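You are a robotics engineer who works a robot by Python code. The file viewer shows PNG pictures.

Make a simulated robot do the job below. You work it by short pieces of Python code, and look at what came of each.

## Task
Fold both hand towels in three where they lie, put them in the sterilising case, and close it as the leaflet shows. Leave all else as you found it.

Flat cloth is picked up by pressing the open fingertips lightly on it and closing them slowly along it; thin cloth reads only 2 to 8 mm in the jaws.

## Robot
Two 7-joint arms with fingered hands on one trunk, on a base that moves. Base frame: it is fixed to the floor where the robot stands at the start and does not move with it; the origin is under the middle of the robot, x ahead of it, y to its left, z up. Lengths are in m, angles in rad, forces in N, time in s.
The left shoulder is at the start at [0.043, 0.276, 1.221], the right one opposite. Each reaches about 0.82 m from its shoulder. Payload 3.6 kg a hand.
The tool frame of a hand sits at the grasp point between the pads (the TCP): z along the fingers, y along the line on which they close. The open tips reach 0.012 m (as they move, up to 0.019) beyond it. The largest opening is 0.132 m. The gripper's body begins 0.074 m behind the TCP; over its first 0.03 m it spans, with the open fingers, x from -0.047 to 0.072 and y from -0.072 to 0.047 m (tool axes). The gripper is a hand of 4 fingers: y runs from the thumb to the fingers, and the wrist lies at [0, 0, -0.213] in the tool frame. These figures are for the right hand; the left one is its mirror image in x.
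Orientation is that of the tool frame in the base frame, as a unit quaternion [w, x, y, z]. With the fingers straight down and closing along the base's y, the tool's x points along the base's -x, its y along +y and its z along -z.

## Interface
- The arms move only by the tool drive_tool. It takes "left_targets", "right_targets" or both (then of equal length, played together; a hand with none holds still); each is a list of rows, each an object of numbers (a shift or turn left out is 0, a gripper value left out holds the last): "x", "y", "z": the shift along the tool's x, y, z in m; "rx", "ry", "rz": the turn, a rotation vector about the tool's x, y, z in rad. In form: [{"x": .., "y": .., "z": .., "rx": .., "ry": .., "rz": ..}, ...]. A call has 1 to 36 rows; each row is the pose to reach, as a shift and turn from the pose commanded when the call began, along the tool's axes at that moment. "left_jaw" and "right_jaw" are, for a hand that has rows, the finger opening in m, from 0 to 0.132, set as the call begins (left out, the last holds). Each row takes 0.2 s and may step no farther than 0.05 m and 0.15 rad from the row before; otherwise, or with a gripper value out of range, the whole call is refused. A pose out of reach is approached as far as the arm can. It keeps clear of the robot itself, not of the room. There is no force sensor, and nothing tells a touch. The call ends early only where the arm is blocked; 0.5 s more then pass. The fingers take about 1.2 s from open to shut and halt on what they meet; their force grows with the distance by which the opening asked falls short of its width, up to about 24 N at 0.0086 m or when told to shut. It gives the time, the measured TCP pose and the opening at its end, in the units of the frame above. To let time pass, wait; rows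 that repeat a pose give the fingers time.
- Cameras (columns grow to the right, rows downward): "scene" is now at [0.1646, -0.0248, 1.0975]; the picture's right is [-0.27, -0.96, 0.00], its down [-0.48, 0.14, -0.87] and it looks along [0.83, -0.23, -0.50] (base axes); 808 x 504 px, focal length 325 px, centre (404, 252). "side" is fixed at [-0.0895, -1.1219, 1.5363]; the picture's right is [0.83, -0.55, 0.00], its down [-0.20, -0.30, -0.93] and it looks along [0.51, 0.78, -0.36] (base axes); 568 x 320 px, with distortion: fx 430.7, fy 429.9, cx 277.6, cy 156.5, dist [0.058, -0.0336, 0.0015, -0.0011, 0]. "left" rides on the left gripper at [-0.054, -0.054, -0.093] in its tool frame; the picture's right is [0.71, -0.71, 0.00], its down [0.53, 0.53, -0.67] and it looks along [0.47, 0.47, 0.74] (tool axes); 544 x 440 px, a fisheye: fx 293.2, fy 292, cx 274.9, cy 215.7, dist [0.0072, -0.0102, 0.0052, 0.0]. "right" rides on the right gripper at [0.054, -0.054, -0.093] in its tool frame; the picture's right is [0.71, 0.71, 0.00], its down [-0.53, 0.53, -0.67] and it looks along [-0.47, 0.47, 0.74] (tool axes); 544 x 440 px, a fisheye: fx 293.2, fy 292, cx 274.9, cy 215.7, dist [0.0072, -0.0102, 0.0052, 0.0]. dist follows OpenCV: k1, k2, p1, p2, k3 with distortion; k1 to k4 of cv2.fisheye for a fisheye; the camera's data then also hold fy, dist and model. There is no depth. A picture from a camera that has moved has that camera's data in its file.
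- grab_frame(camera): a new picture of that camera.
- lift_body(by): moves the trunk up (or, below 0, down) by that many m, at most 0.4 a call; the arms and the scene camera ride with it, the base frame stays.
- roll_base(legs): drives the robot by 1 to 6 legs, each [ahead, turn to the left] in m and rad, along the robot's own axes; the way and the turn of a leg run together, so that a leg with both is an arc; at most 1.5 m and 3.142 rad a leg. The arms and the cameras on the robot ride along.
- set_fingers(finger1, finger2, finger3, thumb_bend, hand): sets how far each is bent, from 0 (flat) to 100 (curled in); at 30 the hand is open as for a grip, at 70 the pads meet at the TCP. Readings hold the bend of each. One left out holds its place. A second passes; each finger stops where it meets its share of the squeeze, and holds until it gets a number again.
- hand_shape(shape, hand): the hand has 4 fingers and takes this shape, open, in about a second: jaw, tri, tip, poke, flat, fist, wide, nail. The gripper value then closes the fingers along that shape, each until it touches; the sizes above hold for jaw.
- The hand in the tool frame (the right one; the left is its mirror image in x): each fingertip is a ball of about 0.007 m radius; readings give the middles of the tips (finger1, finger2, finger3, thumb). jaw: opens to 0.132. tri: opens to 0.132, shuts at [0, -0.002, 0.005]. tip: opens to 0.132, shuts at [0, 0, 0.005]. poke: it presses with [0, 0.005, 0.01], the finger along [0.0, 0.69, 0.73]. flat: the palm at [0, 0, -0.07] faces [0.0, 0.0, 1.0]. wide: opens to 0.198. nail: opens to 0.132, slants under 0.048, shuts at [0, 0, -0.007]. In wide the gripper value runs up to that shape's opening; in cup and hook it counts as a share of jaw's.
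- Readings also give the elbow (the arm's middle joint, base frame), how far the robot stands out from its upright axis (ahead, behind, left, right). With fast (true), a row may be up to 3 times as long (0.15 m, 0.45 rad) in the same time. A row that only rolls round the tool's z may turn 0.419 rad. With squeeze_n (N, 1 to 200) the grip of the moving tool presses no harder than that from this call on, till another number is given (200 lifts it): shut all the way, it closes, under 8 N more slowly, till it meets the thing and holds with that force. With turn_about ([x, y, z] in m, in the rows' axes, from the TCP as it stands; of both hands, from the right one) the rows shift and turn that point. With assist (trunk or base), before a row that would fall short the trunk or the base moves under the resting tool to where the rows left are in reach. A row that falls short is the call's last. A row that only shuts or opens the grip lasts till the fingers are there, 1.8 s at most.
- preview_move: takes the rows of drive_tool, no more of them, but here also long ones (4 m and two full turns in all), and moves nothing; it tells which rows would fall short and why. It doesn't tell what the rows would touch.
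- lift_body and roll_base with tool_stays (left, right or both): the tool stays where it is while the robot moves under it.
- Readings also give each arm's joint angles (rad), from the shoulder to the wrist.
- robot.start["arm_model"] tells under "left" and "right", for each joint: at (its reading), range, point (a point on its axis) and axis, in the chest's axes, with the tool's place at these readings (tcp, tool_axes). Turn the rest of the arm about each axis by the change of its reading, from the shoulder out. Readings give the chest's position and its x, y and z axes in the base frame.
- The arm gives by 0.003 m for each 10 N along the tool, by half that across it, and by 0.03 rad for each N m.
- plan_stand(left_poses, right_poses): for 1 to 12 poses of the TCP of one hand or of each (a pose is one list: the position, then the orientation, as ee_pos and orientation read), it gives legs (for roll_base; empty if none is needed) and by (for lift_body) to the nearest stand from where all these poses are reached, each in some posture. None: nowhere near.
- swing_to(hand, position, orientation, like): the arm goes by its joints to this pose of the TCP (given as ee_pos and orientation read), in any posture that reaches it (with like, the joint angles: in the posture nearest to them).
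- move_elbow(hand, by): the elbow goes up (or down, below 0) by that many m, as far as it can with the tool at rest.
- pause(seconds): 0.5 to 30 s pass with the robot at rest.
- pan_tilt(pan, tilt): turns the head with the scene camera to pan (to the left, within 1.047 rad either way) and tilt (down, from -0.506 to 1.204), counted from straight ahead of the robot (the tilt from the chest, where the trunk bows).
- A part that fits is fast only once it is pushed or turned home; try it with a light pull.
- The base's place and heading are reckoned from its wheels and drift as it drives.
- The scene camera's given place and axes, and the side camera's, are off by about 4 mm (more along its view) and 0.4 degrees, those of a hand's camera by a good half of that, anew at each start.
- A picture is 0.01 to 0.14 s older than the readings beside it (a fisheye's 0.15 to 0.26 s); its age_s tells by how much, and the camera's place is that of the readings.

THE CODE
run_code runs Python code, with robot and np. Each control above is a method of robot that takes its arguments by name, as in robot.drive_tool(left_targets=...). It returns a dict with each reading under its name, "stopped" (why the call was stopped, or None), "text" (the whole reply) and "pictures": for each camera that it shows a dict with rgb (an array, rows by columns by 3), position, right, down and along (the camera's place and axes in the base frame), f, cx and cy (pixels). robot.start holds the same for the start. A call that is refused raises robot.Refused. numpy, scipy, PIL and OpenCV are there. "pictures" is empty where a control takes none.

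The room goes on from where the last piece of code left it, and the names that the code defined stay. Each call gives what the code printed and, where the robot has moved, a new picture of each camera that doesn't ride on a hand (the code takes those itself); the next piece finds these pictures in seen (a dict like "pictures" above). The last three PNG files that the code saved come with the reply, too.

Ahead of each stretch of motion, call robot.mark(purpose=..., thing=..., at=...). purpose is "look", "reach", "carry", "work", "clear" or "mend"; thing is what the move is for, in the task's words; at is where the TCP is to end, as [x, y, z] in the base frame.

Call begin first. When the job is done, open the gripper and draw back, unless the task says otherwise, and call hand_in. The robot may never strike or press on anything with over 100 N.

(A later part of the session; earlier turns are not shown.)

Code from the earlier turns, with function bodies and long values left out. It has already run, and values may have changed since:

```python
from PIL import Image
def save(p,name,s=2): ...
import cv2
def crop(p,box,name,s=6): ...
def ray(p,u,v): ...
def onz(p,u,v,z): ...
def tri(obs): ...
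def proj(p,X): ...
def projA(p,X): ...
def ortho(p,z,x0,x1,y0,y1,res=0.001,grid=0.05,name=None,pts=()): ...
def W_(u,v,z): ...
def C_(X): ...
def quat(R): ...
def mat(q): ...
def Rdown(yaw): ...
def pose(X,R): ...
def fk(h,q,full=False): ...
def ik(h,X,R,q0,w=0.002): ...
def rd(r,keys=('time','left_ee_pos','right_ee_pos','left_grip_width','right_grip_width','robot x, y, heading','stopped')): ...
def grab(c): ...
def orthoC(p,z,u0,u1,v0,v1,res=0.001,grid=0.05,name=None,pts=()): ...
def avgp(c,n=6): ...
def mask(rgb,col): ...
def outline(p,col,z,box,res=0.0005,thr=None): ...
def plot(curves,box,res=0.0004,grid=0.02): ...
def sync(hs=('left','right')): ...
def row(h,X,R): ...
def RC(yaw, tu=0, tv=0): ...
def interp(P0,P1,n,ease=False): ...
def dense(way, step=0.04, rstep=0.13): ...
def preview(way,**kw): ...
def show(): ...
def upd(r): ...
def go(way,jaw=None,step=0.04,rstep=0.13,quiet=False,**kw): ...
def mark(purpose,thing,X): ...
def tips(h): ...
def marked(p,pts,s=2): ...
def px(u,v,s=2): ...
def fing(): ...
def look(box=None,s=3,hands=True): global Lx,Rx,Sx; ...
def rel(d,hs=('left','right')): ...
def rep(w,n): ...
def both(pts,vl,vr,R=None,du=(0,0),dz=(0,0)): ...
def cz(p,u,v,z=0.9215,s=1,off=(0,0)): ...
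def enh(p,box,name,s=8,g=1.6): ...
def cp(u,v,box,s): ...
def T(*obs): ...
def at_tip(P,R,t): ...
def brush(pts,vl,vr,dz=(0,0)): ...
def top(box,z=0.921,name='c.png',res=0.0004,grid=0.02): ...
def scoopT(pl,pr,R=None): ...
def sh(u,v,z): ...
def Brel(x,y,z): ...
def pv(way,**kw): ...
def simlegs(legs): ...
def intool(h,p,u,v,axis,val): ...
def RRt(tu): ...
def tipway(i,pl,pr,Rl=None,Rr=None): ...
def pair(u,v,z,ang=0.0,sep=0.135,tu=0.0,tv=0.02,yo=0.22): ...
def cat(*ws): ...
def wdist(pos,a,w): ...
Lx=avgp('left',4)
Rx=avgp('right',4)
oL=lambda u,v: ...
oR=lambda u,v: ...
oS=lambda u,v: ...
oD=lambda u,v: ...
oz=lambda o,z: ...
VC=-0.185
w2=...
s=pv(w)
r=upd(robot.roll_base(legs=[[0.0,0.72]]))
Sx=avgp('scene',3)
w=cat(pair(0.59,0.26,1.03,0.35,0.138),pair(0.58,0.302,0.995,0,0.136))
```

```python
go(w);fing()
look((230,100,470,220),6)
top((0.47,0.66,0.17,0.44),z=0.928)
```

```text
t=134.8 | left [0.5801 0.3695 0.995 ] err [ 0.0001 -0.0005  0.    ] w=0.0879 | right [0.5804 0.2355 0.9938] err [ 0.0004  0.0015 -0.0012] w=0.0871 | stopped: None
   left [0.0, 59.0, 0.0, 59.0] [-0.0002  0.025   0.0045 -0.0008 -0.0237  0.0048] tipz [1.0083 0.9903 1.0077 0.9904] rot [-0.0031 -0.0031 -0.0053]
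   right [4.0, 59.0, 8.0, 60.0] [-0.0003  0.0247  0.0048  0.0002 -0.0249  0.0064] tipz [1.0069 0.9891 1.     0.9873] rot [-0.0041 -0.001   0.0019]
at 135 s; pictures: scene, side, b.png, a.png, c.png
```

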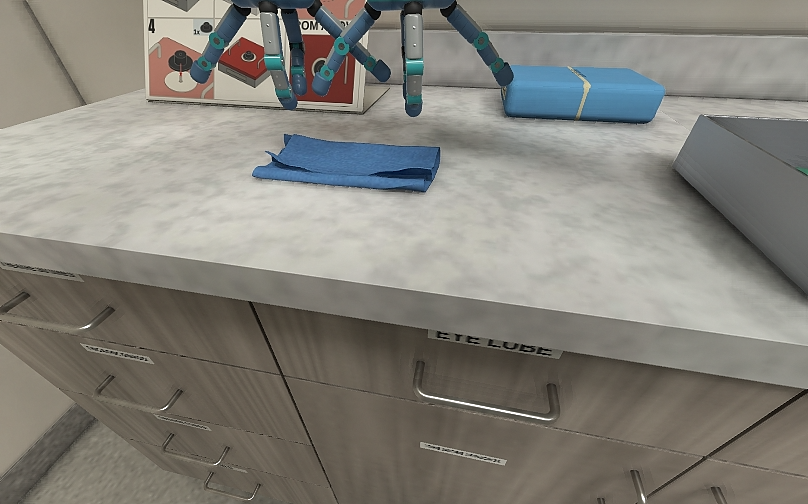

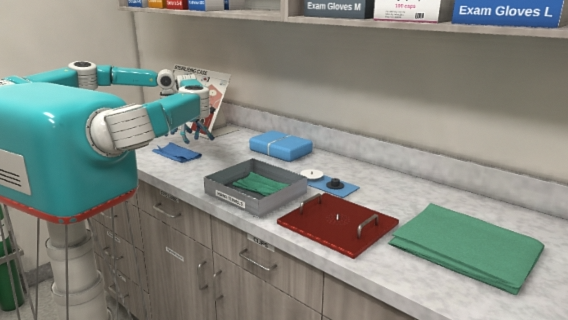

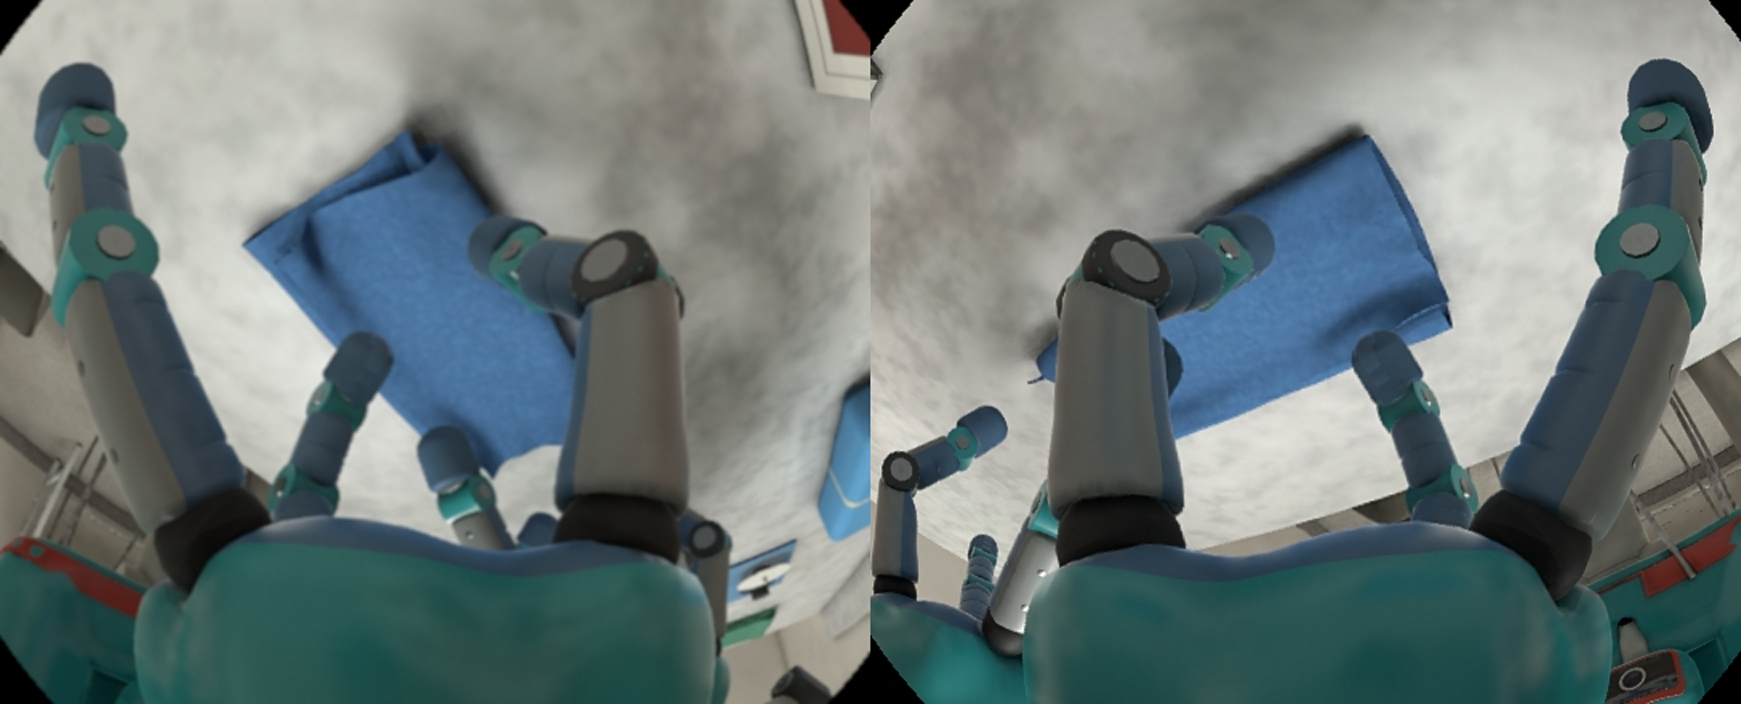

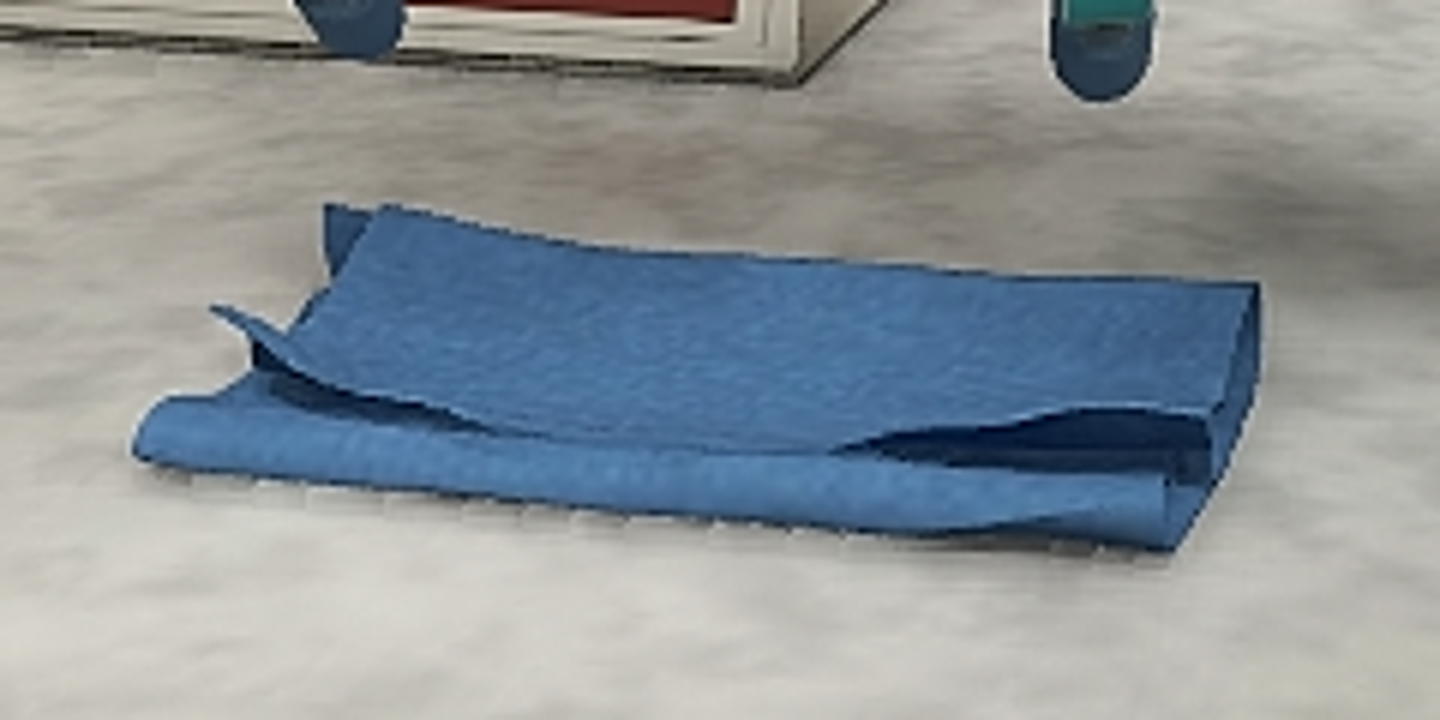

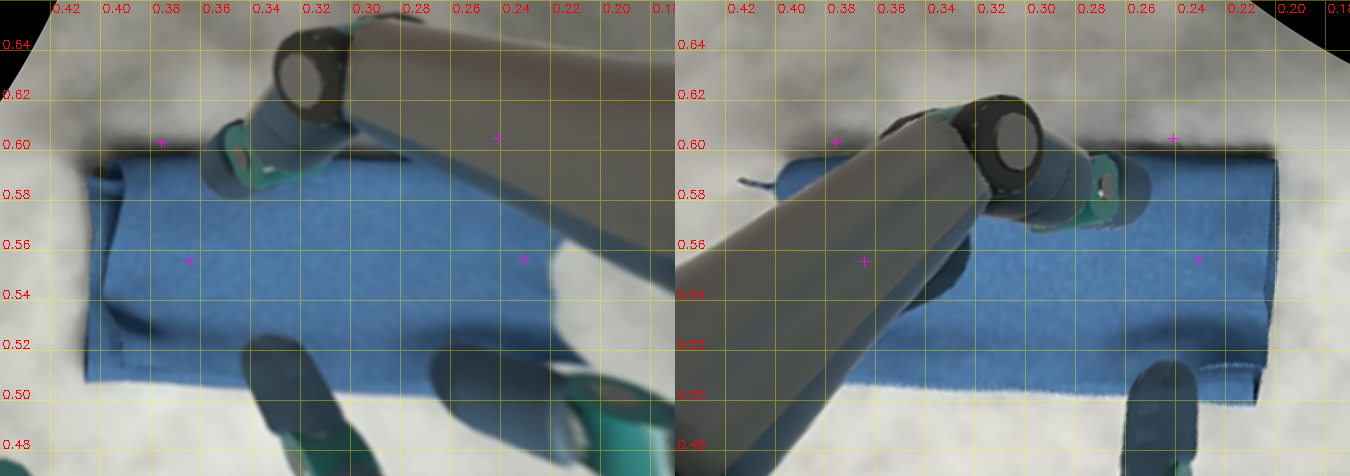

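```python
w=cat(pair(0.5865,0.299,0.962,0,0.136),pair(0.5865,0.299,0.94,0,0.136),pair(0.5865,0.299,0.931,0,0.136))
s=pv(w);print(s)
if 'every row' in s:
    go(w);fing()
    look((200,80,520,220),5)
```

```text
every row is in reach
t=135.9 | left [0.5876 0.3668 0.9338] err [ 0.0011 -0.0002  0.0028] w=0.0879 | right [0.5847 0.2302 0.9338] err [-0.0018 -0.0008  0.0028] w=0.0871 | stopped: None
   left [0.0, 60.0, 0.0, 59.0] [-0.0003  0.0231  0.0033 -0.0008 -0.0237  0.0048] tipz [0.9471 0.9303 0.9465 0.9292] rot [-0.0031 -0.0031 -0.0026]
   right [4.0, 60.0, 8.0, 60.0] [ 0.0005  0.0245  0.0042  0.0003 -0.0251  0.0048] tipz [0.947  0.9298 0.9399 0.9289] rot [-0.0055  0.0005  0.0064]
at 136 s; pictures: scene, side, b.png, a.png
```

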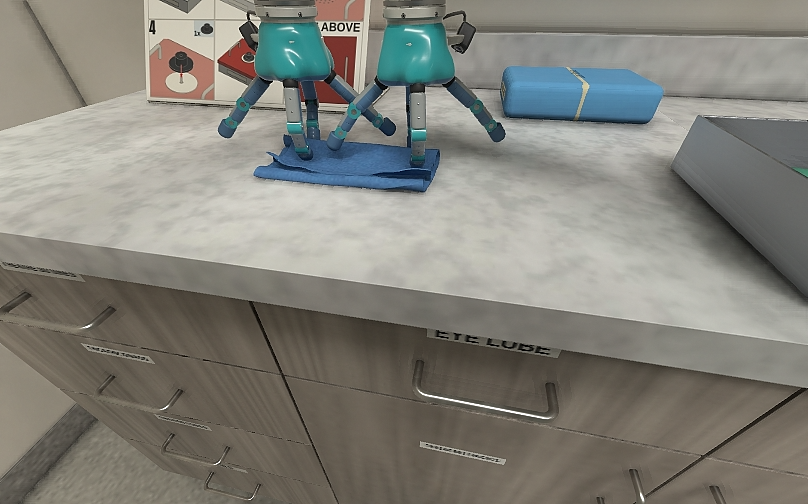

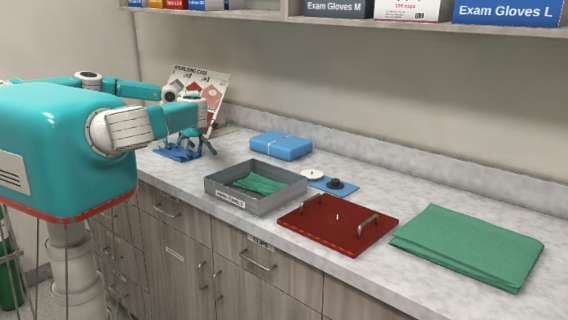

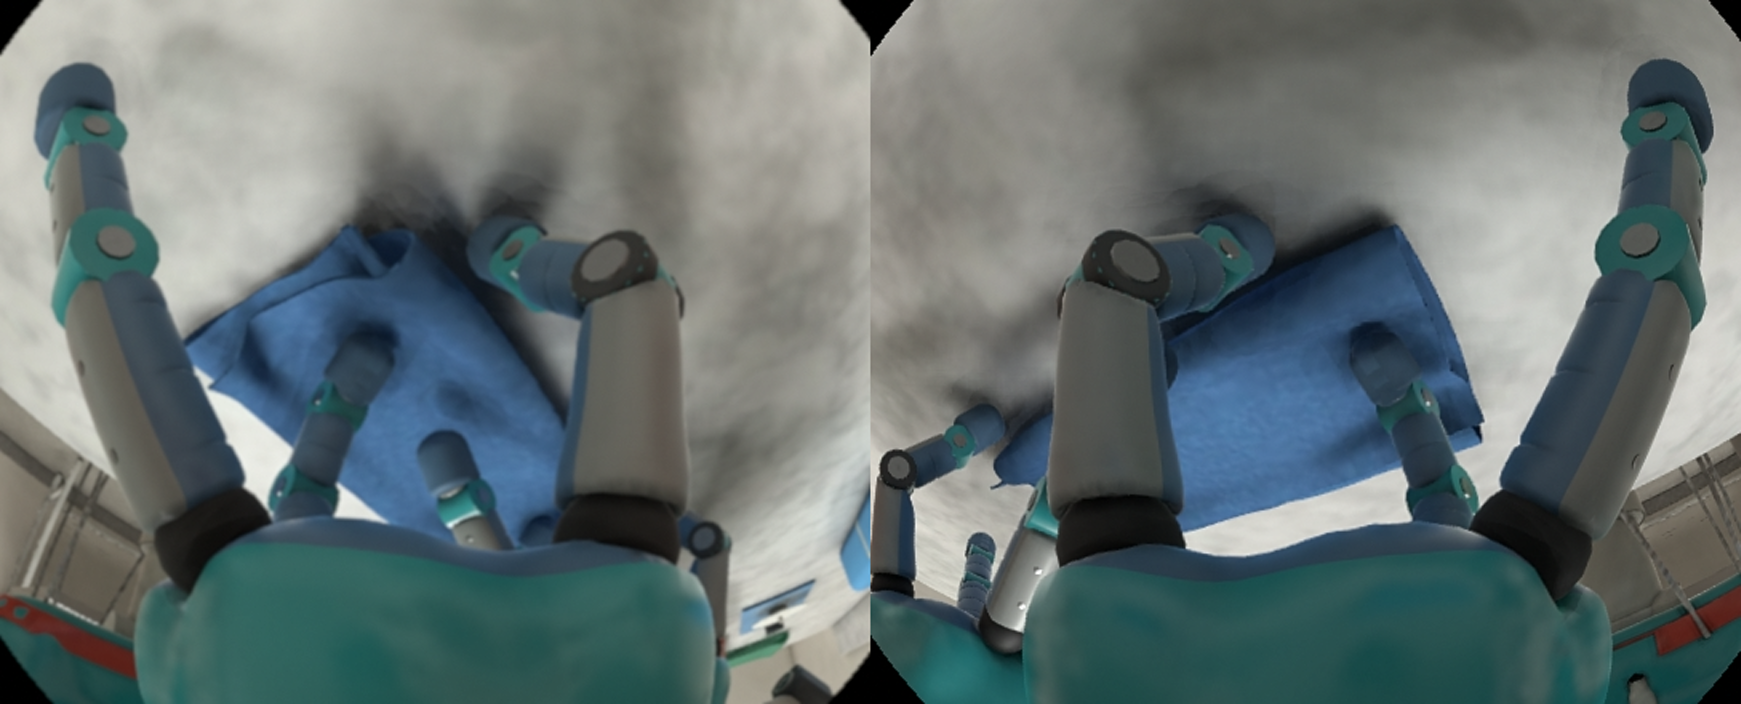

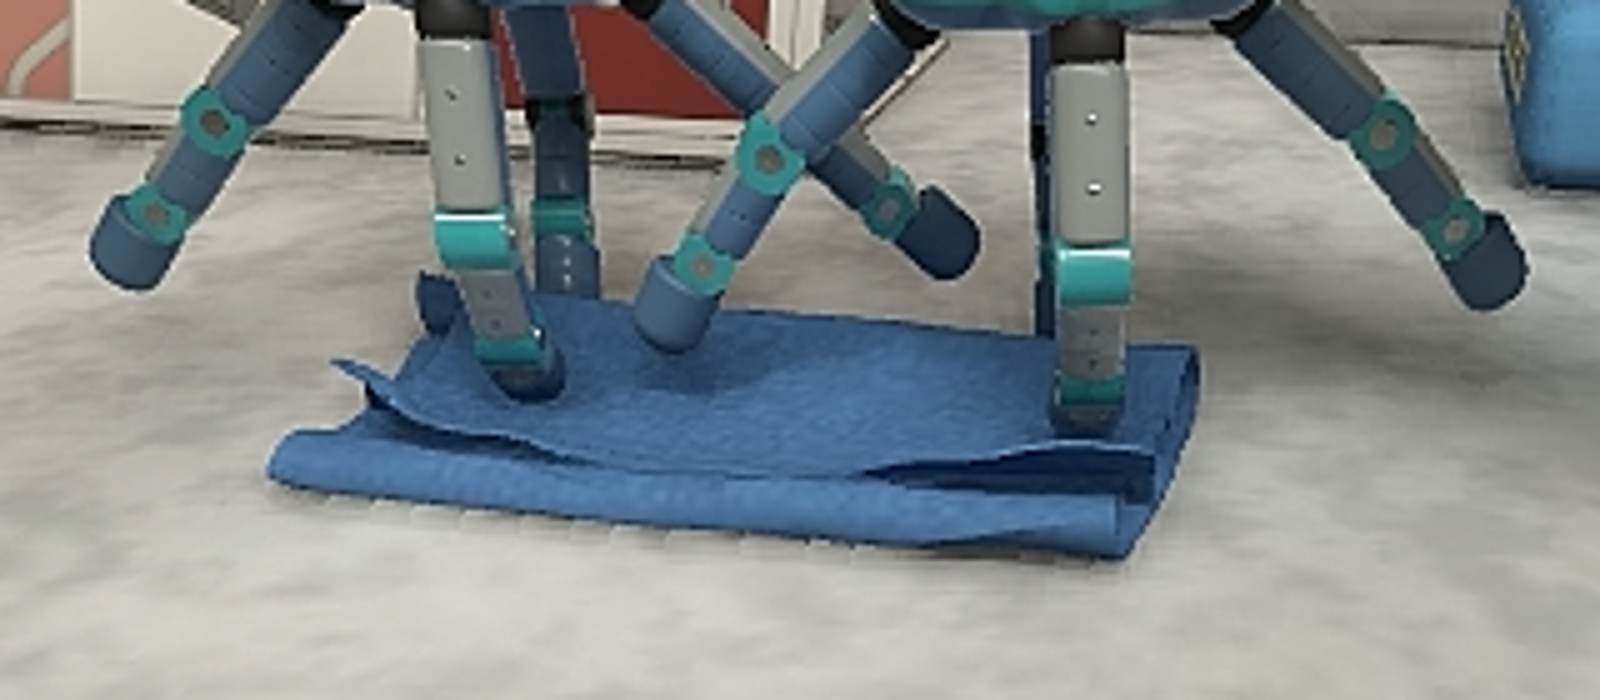

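```python
upd(robot.set_fingers(finger2=80,thumb_bend=80,hand='left'))
upd(robot.set_fingers(finger2=80,thumb_bend=80,hand='right'))
show();fing()
look((200,80,520,220),5)
```

```text
t=138.3 | left [0.5878 0.3664 0.9309] err [ 0.0013 -0.0006 -0.0001] w=0.0845 | right [0.5882 0.2302 0.932 ] err [ 0.0017 -0.0008  0.001 ] w=0.0838 | stopped: None
   left [0.0, 69.0, 0.0, 68.0] [-0.0002  0.0119  0.0016  0.0002 -0.0017  0.0021] tipz [0.9442 0.9293 0.9435 0.9288] rot [-0.003  -0.0003  0.0019]
   right [4.0, 71.0, 8.0, 71.0] [ 0.0002  0.0082  0.0011 -0.0006 -0.0053  0.0045] tipz [0.9451 0.9309 0.9382 0.9275] rot [-0.0041 -0.0009  0.0064]
at 138 s; pictures: scene, side, b.png, a.png
```

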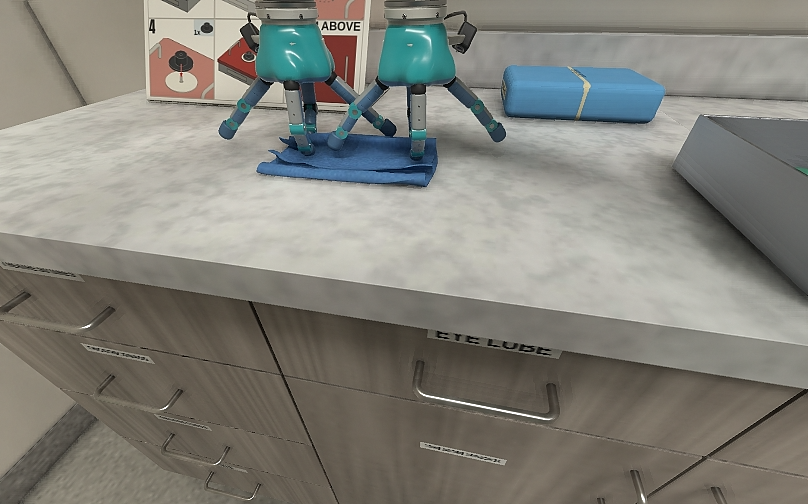

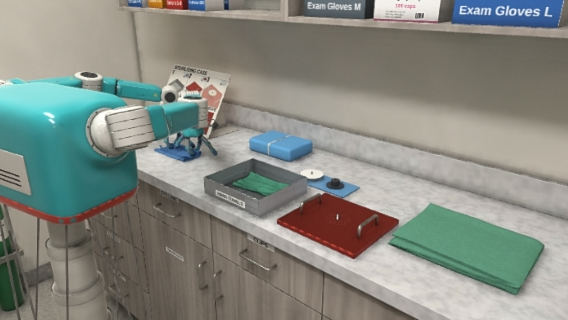

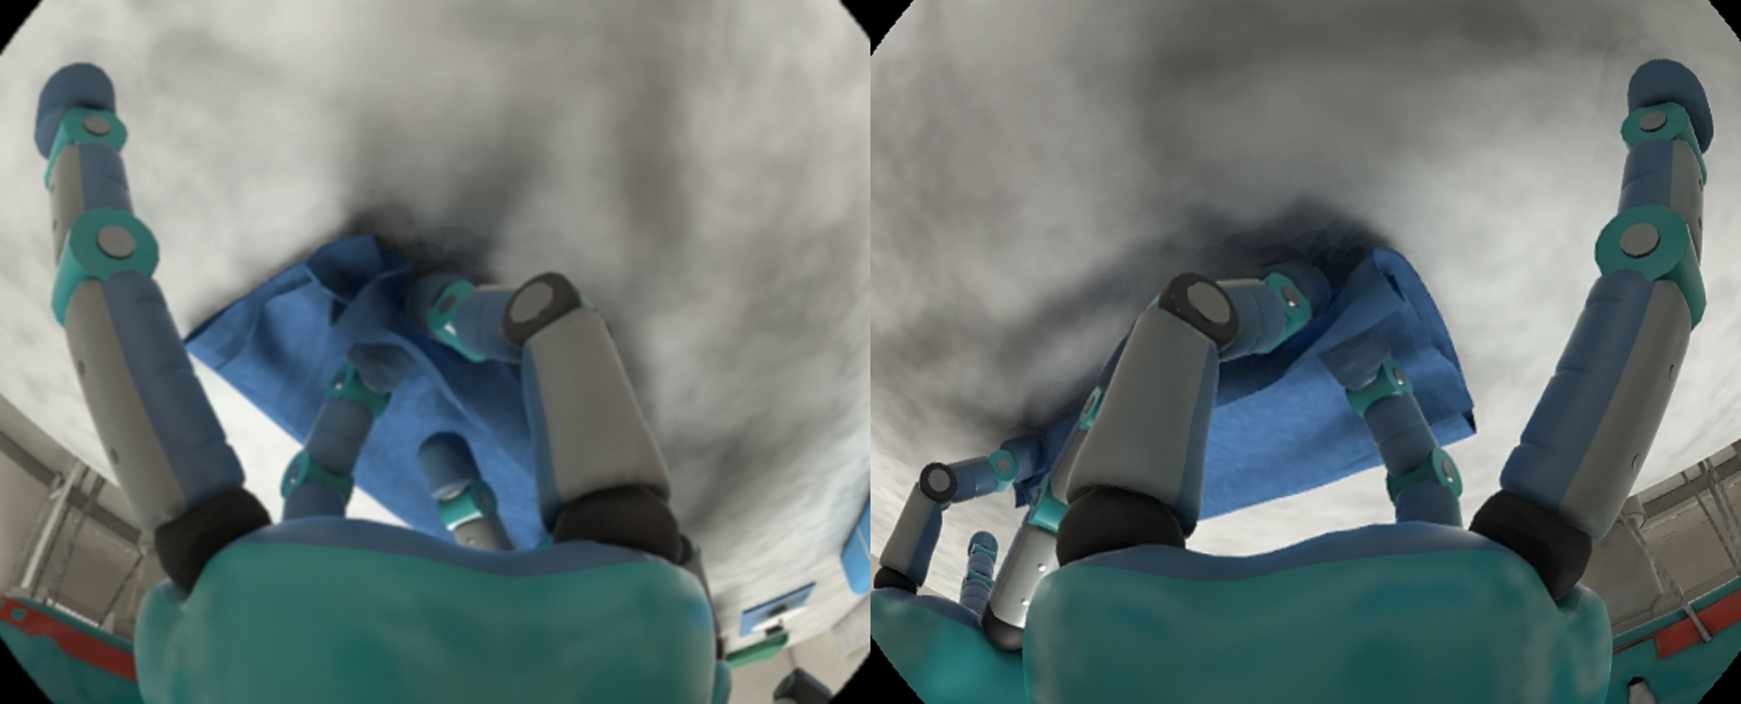

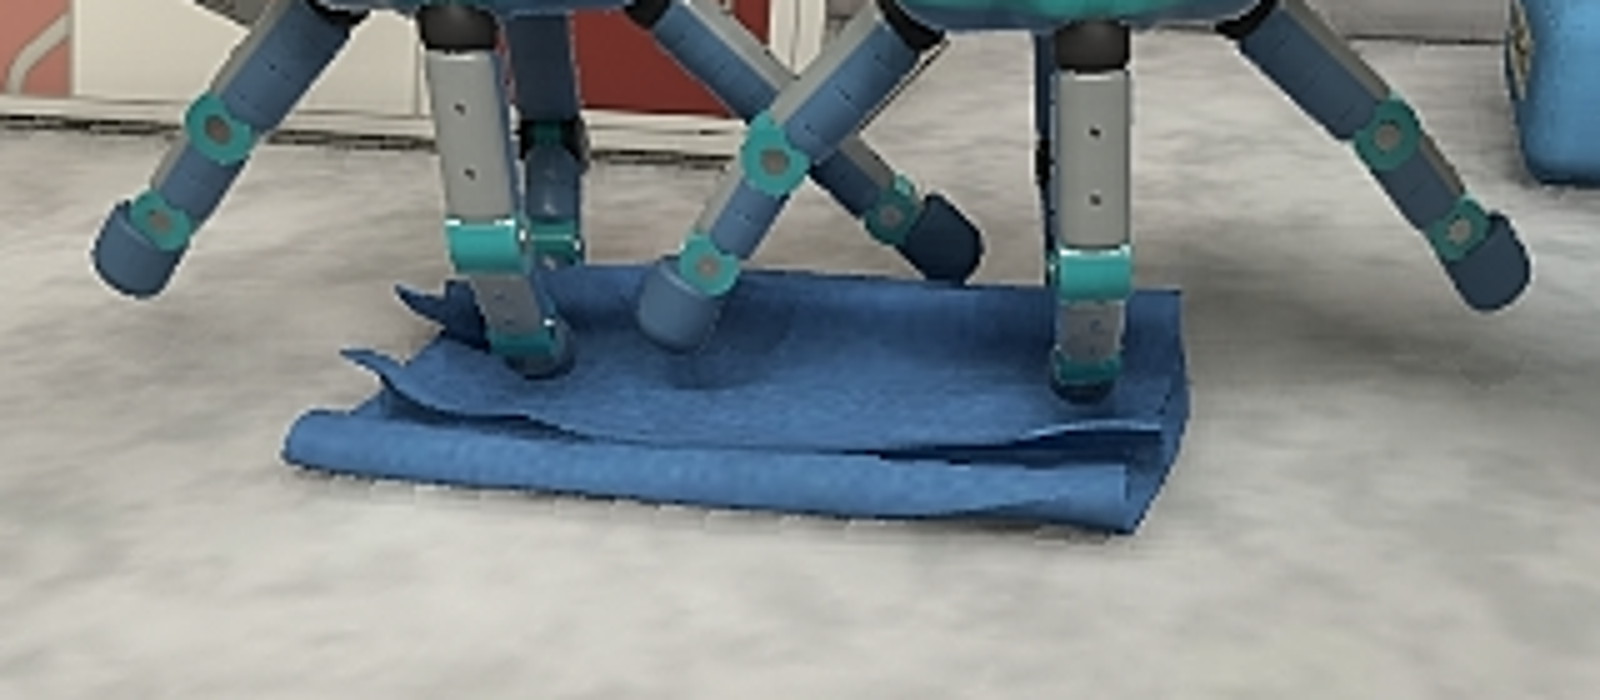

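```python
w=cat(pair(0.586,0.299,0.942,0,0.136),pair(0.581,0.299,0.96,0,0.136),pair(0.571,0.299,0.98,0,0.136),pair(0.556,0.299,1.0,0,0.136))
s=pv(w);print(s)
if 'every row' in s:
    mark('carry','blue hand towel',W_(0.475,-0.253,0.95))
    go(w);fing()
    look((200,40,520,220),5)
```

```text
every row is in reach
t=139.6 | left [0.5569 0.3683 0.9996] err [ 0.0009  0.0013 -0.0004] w=0.0845 | right [0.5575 0.2307 0.9994] err [ 0.0015 -0.0003 -0.0006] w=0.0838 | stopped: None
   left [0.0, 69.0, 0.0, 71.0] [-0.0002  0.0119  0.0016  0.0002 -0.0017  0.0021] tipz [1.0129 0.9979 1.0123 0.9975] rot [-0.0031 -0.0031  0.0002]
   right [4.0, 71.0, 8.0, 71.0] [-0.0003  0.0096  0.0012 -0.0005 -0.0045  0.004 ] tipz [1.0126 0.9983 1.0055 0.9954] rot [-0.0055  0.0005  0.0064]
at 140 s; pictures: scene, side, b.png, a.png
```

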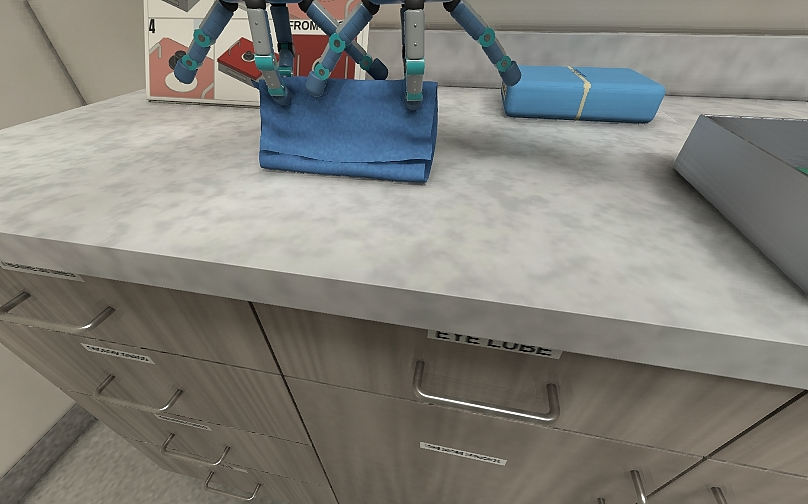

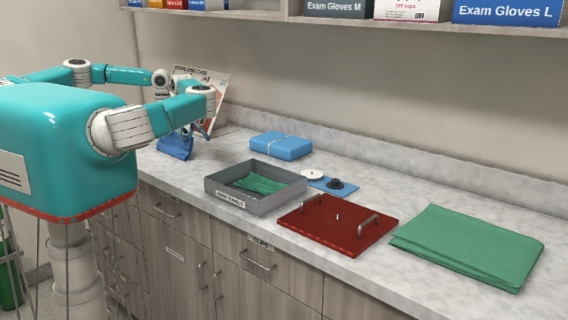

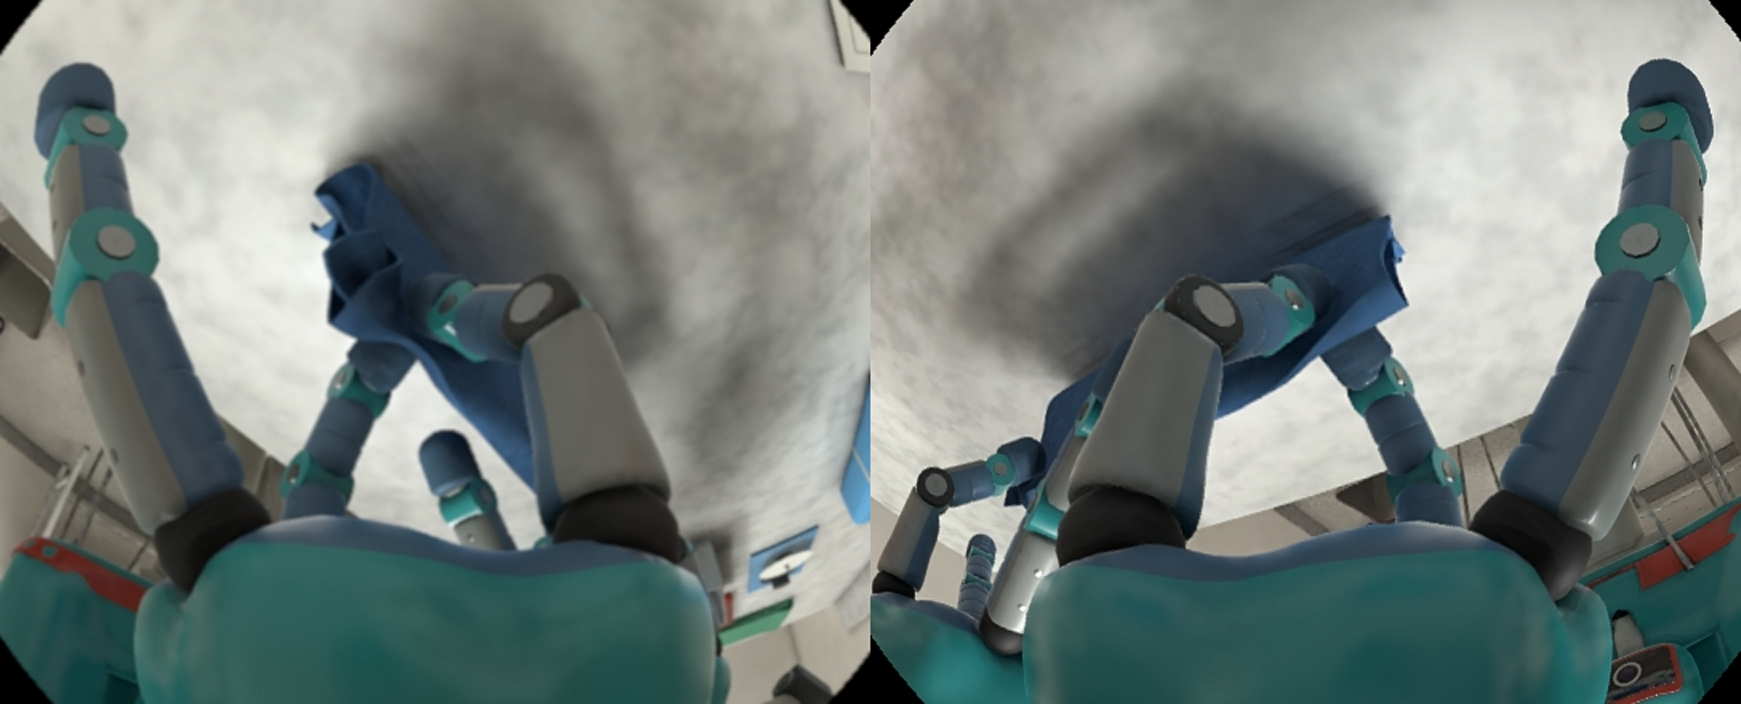

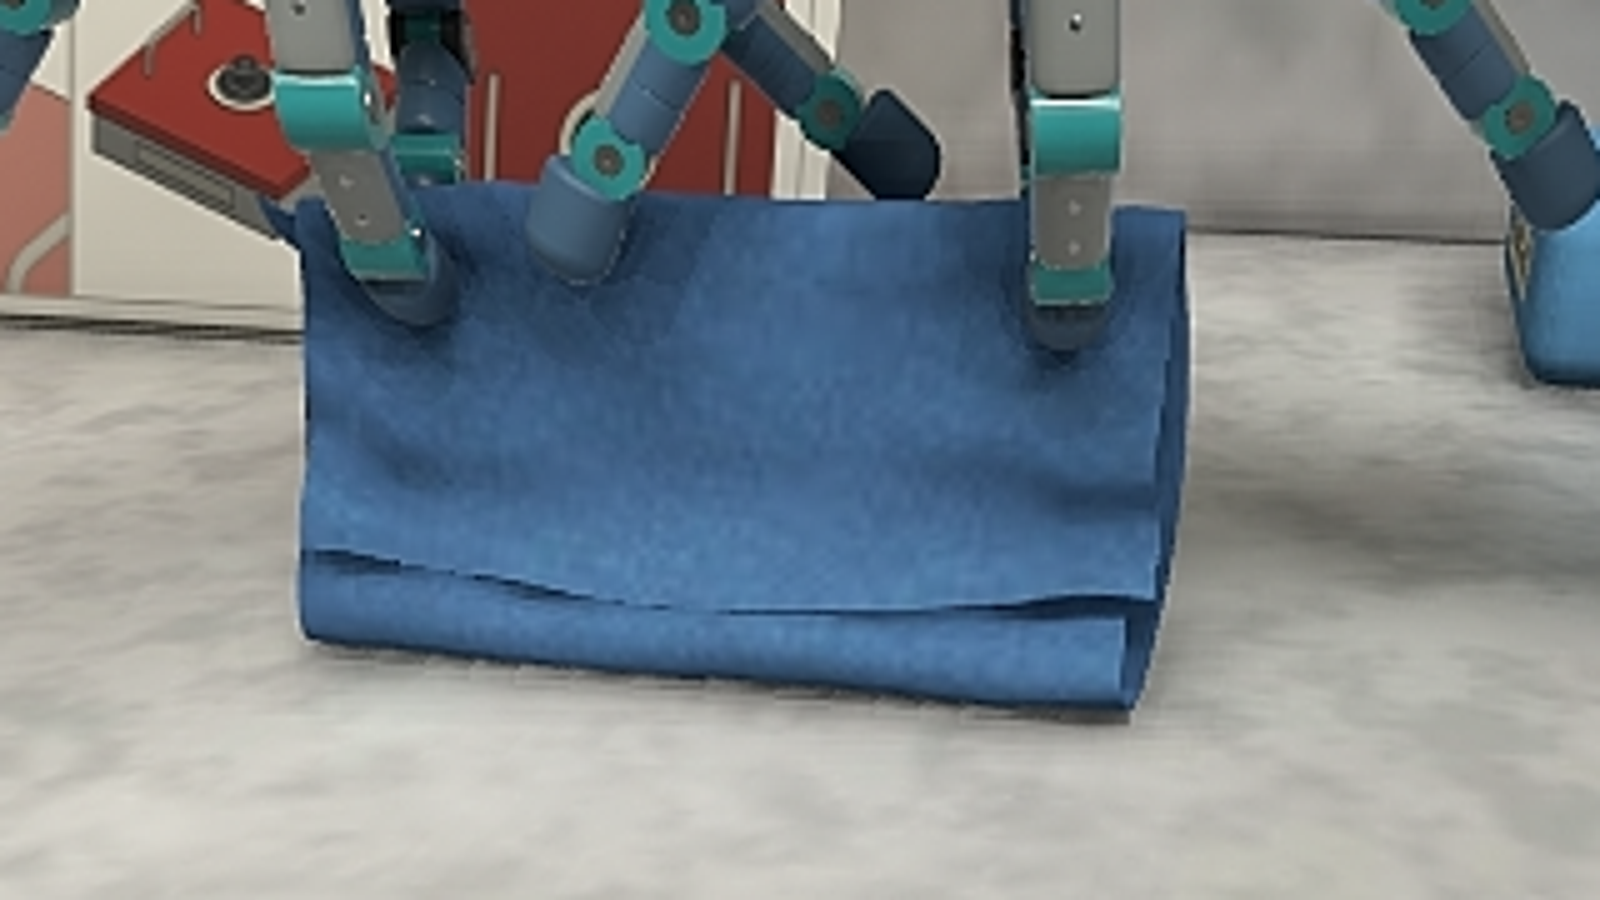

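```python
w=cat(pair(0.548,0.29,1.03,0.03,0.136),pair(0.55,0.25,1.07,0.2,0.136),pair(0.565,0.19,1.09,0.45,0.136),pair(0.575,0.125,1.095,0.70,0.136))
s=pv(w);print(s)
if 'every row' in s:
    go(w,quiet=True)
    Sx=grab('scene');Lx=grab('left');Rx=grab('right')
    show();fing()
    crop(Sx,(350,0,700,220),'a.png',4)
    Image.fromarray(cv2.resize(np.hstack([Lx['rgb'],Rx['rgb']]),None,fx=1.6,fy=1.6,interpolation=cv2.INTER_CUBIC)).save('b.png')
```

```text
every row is in reach
t=145.1 | left [0.5303 0.177  1.0945] err [-0.0009 -0.     -0.0005] w=0.0844 | right [0.6193 0.0724 1.0939] err [ 0.0005 -0.0006 -0.0011] w=0.0838 | stopped: None
   left [0.0, 69.0, 0.0, 71.0] [-0.0002  0.0119  0.0016  0.0002 -0.0017  0.0021] tipz [1.1075 1.0927 1.1074 1.0924] rot [0.0024 0.0002 0.0053]
   right [4.0, 71.0, 8.0, 71.0] [-0.0003  0.0096  0.0012 -0.0005 -0.0045  0.004 ] tipz [1.1061 1.0928 1.101  1.0898] rot [ 0.0004 -0.0038 -0.0009]
at 145 s; pictures: scene, side, a.png, b.png
```

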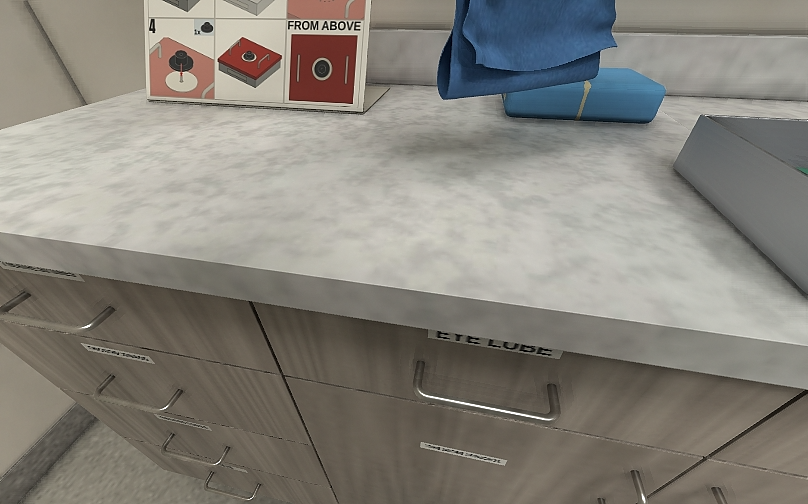

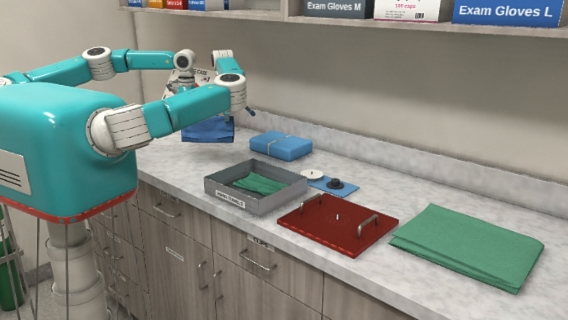

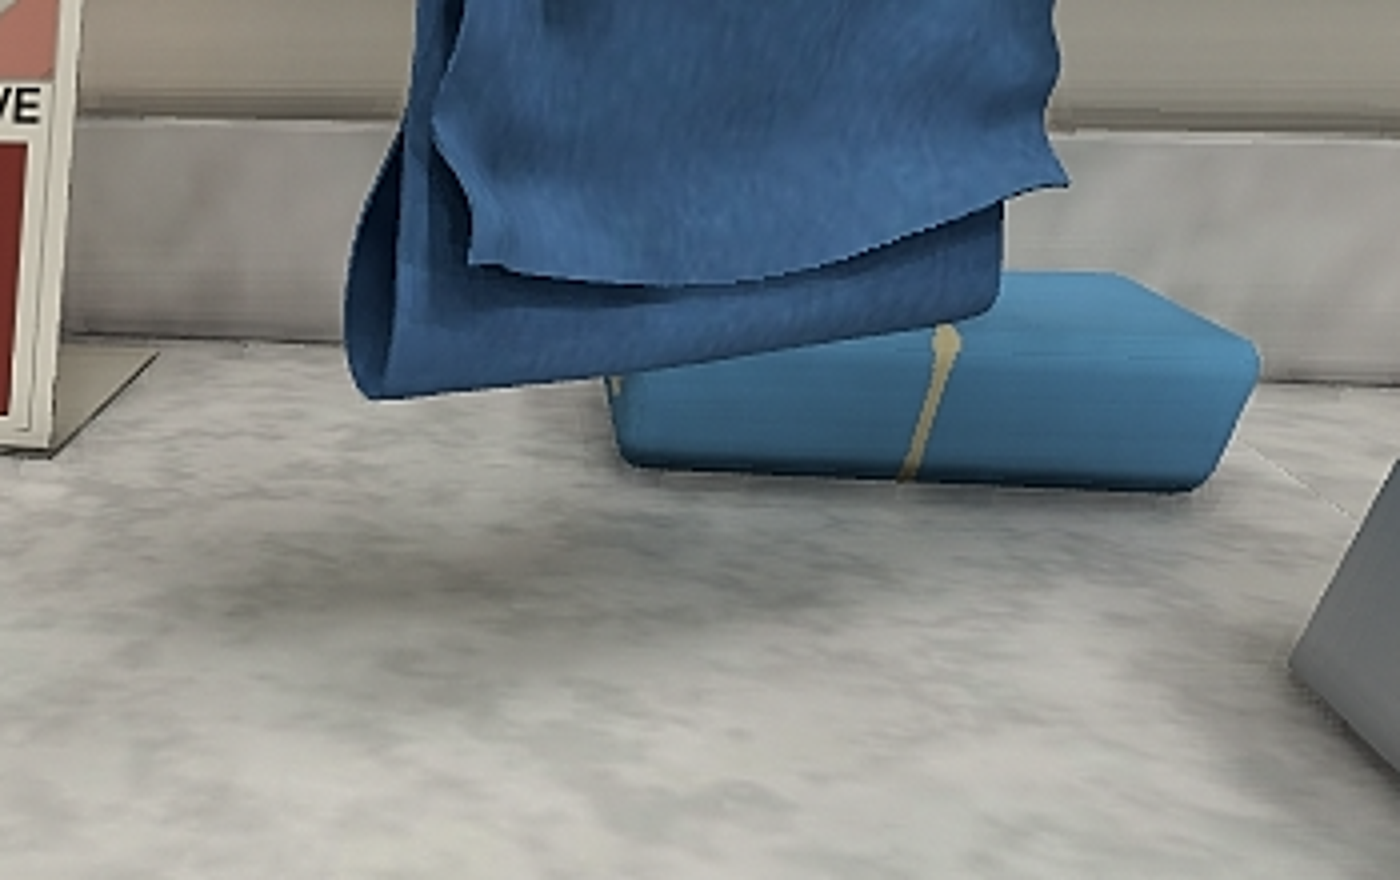

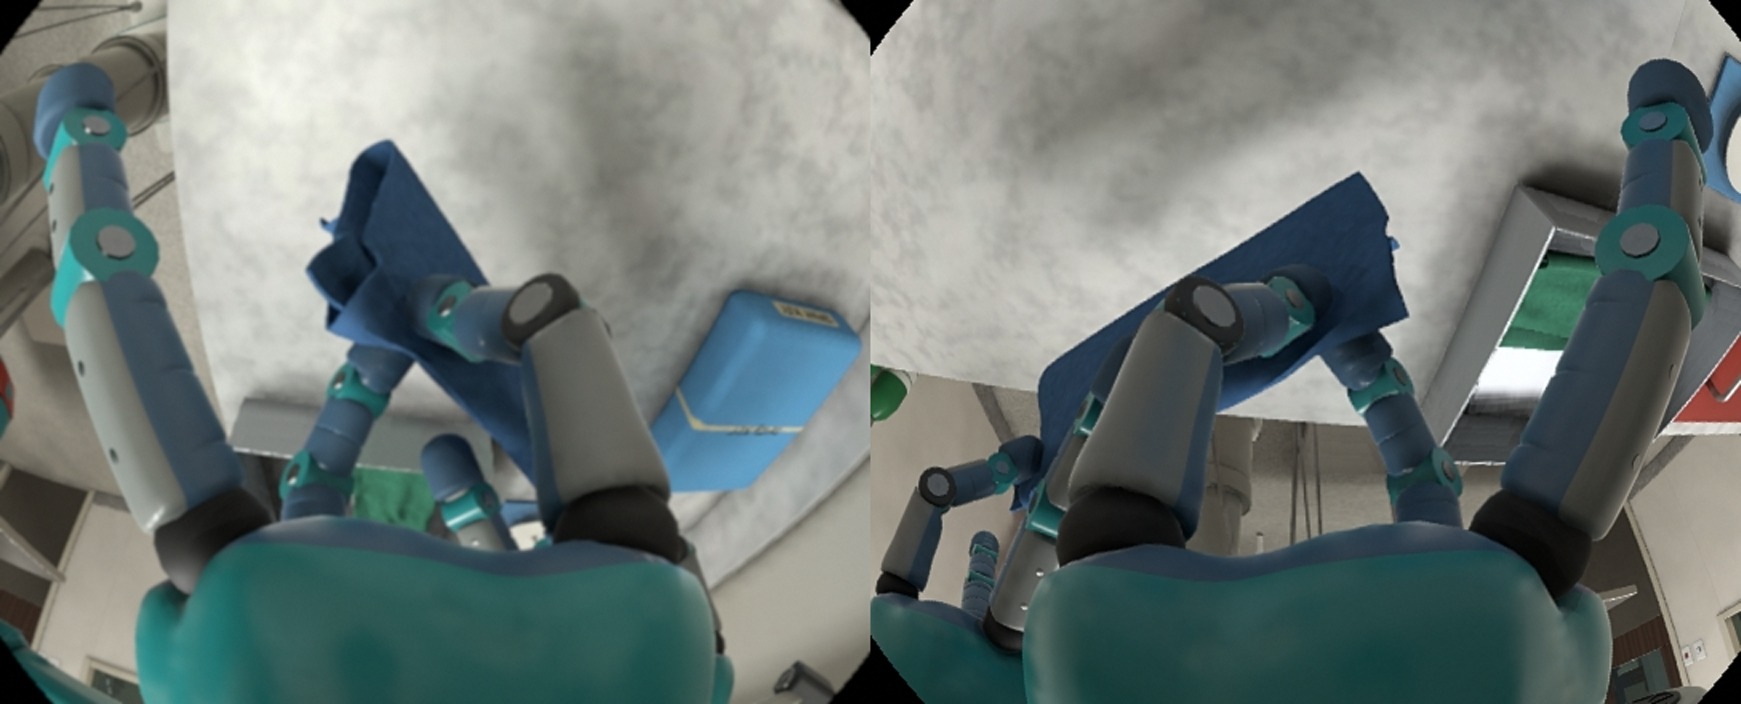

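```python
b=T((Sx,*cp(375,398,(350,0,700,220),4)),(Lx,*px(378,142,1.6)));print(b)
print(T((Sx,*cp(990,314,(350,0,700,220),4)),(Rx,*px(1360-870.4,173,1.6))))
if b[0][2]>0.99:
    r=upd(robot.roll_base(legs=[[-0.005,-0.69]]));print(r.get('stopped'))
    sync();show();print(simlegs([[0,0]]))
    look((300,0,660,230),4)
    Image.fromarray(np.hstack([orthoC(p,0.977,0.34,0.66,-0.36,-0.02,res=0.0005,grid=0.02,pts=[C_(t) for h in ('left','right') for t in tips(h)]) for p in (Lx,Rx)])).save('c.png')
```

```text
(array([0.5061, 0.1965, 1.0094]), [0.0016, 0.0016])
(array([0.6273, 0.0441, 1.0076]), [0.0069, 0.0069])
None
t=150.9 | left [ 0.4488 -0.1141  1.0941] err [0. 0. 0.] w=0.0844 | right [ 0.449  -0.252   1.0935] err [0. 0. 0.] w=0.0838 | stopped: None
(array([0.048 , 0.1746]), -0.509, np.float64(0.375955555670328), np.float64(-0.2799474848436512))
at 152 s; pictures: scene, side, b.png, a.png, c.png
```

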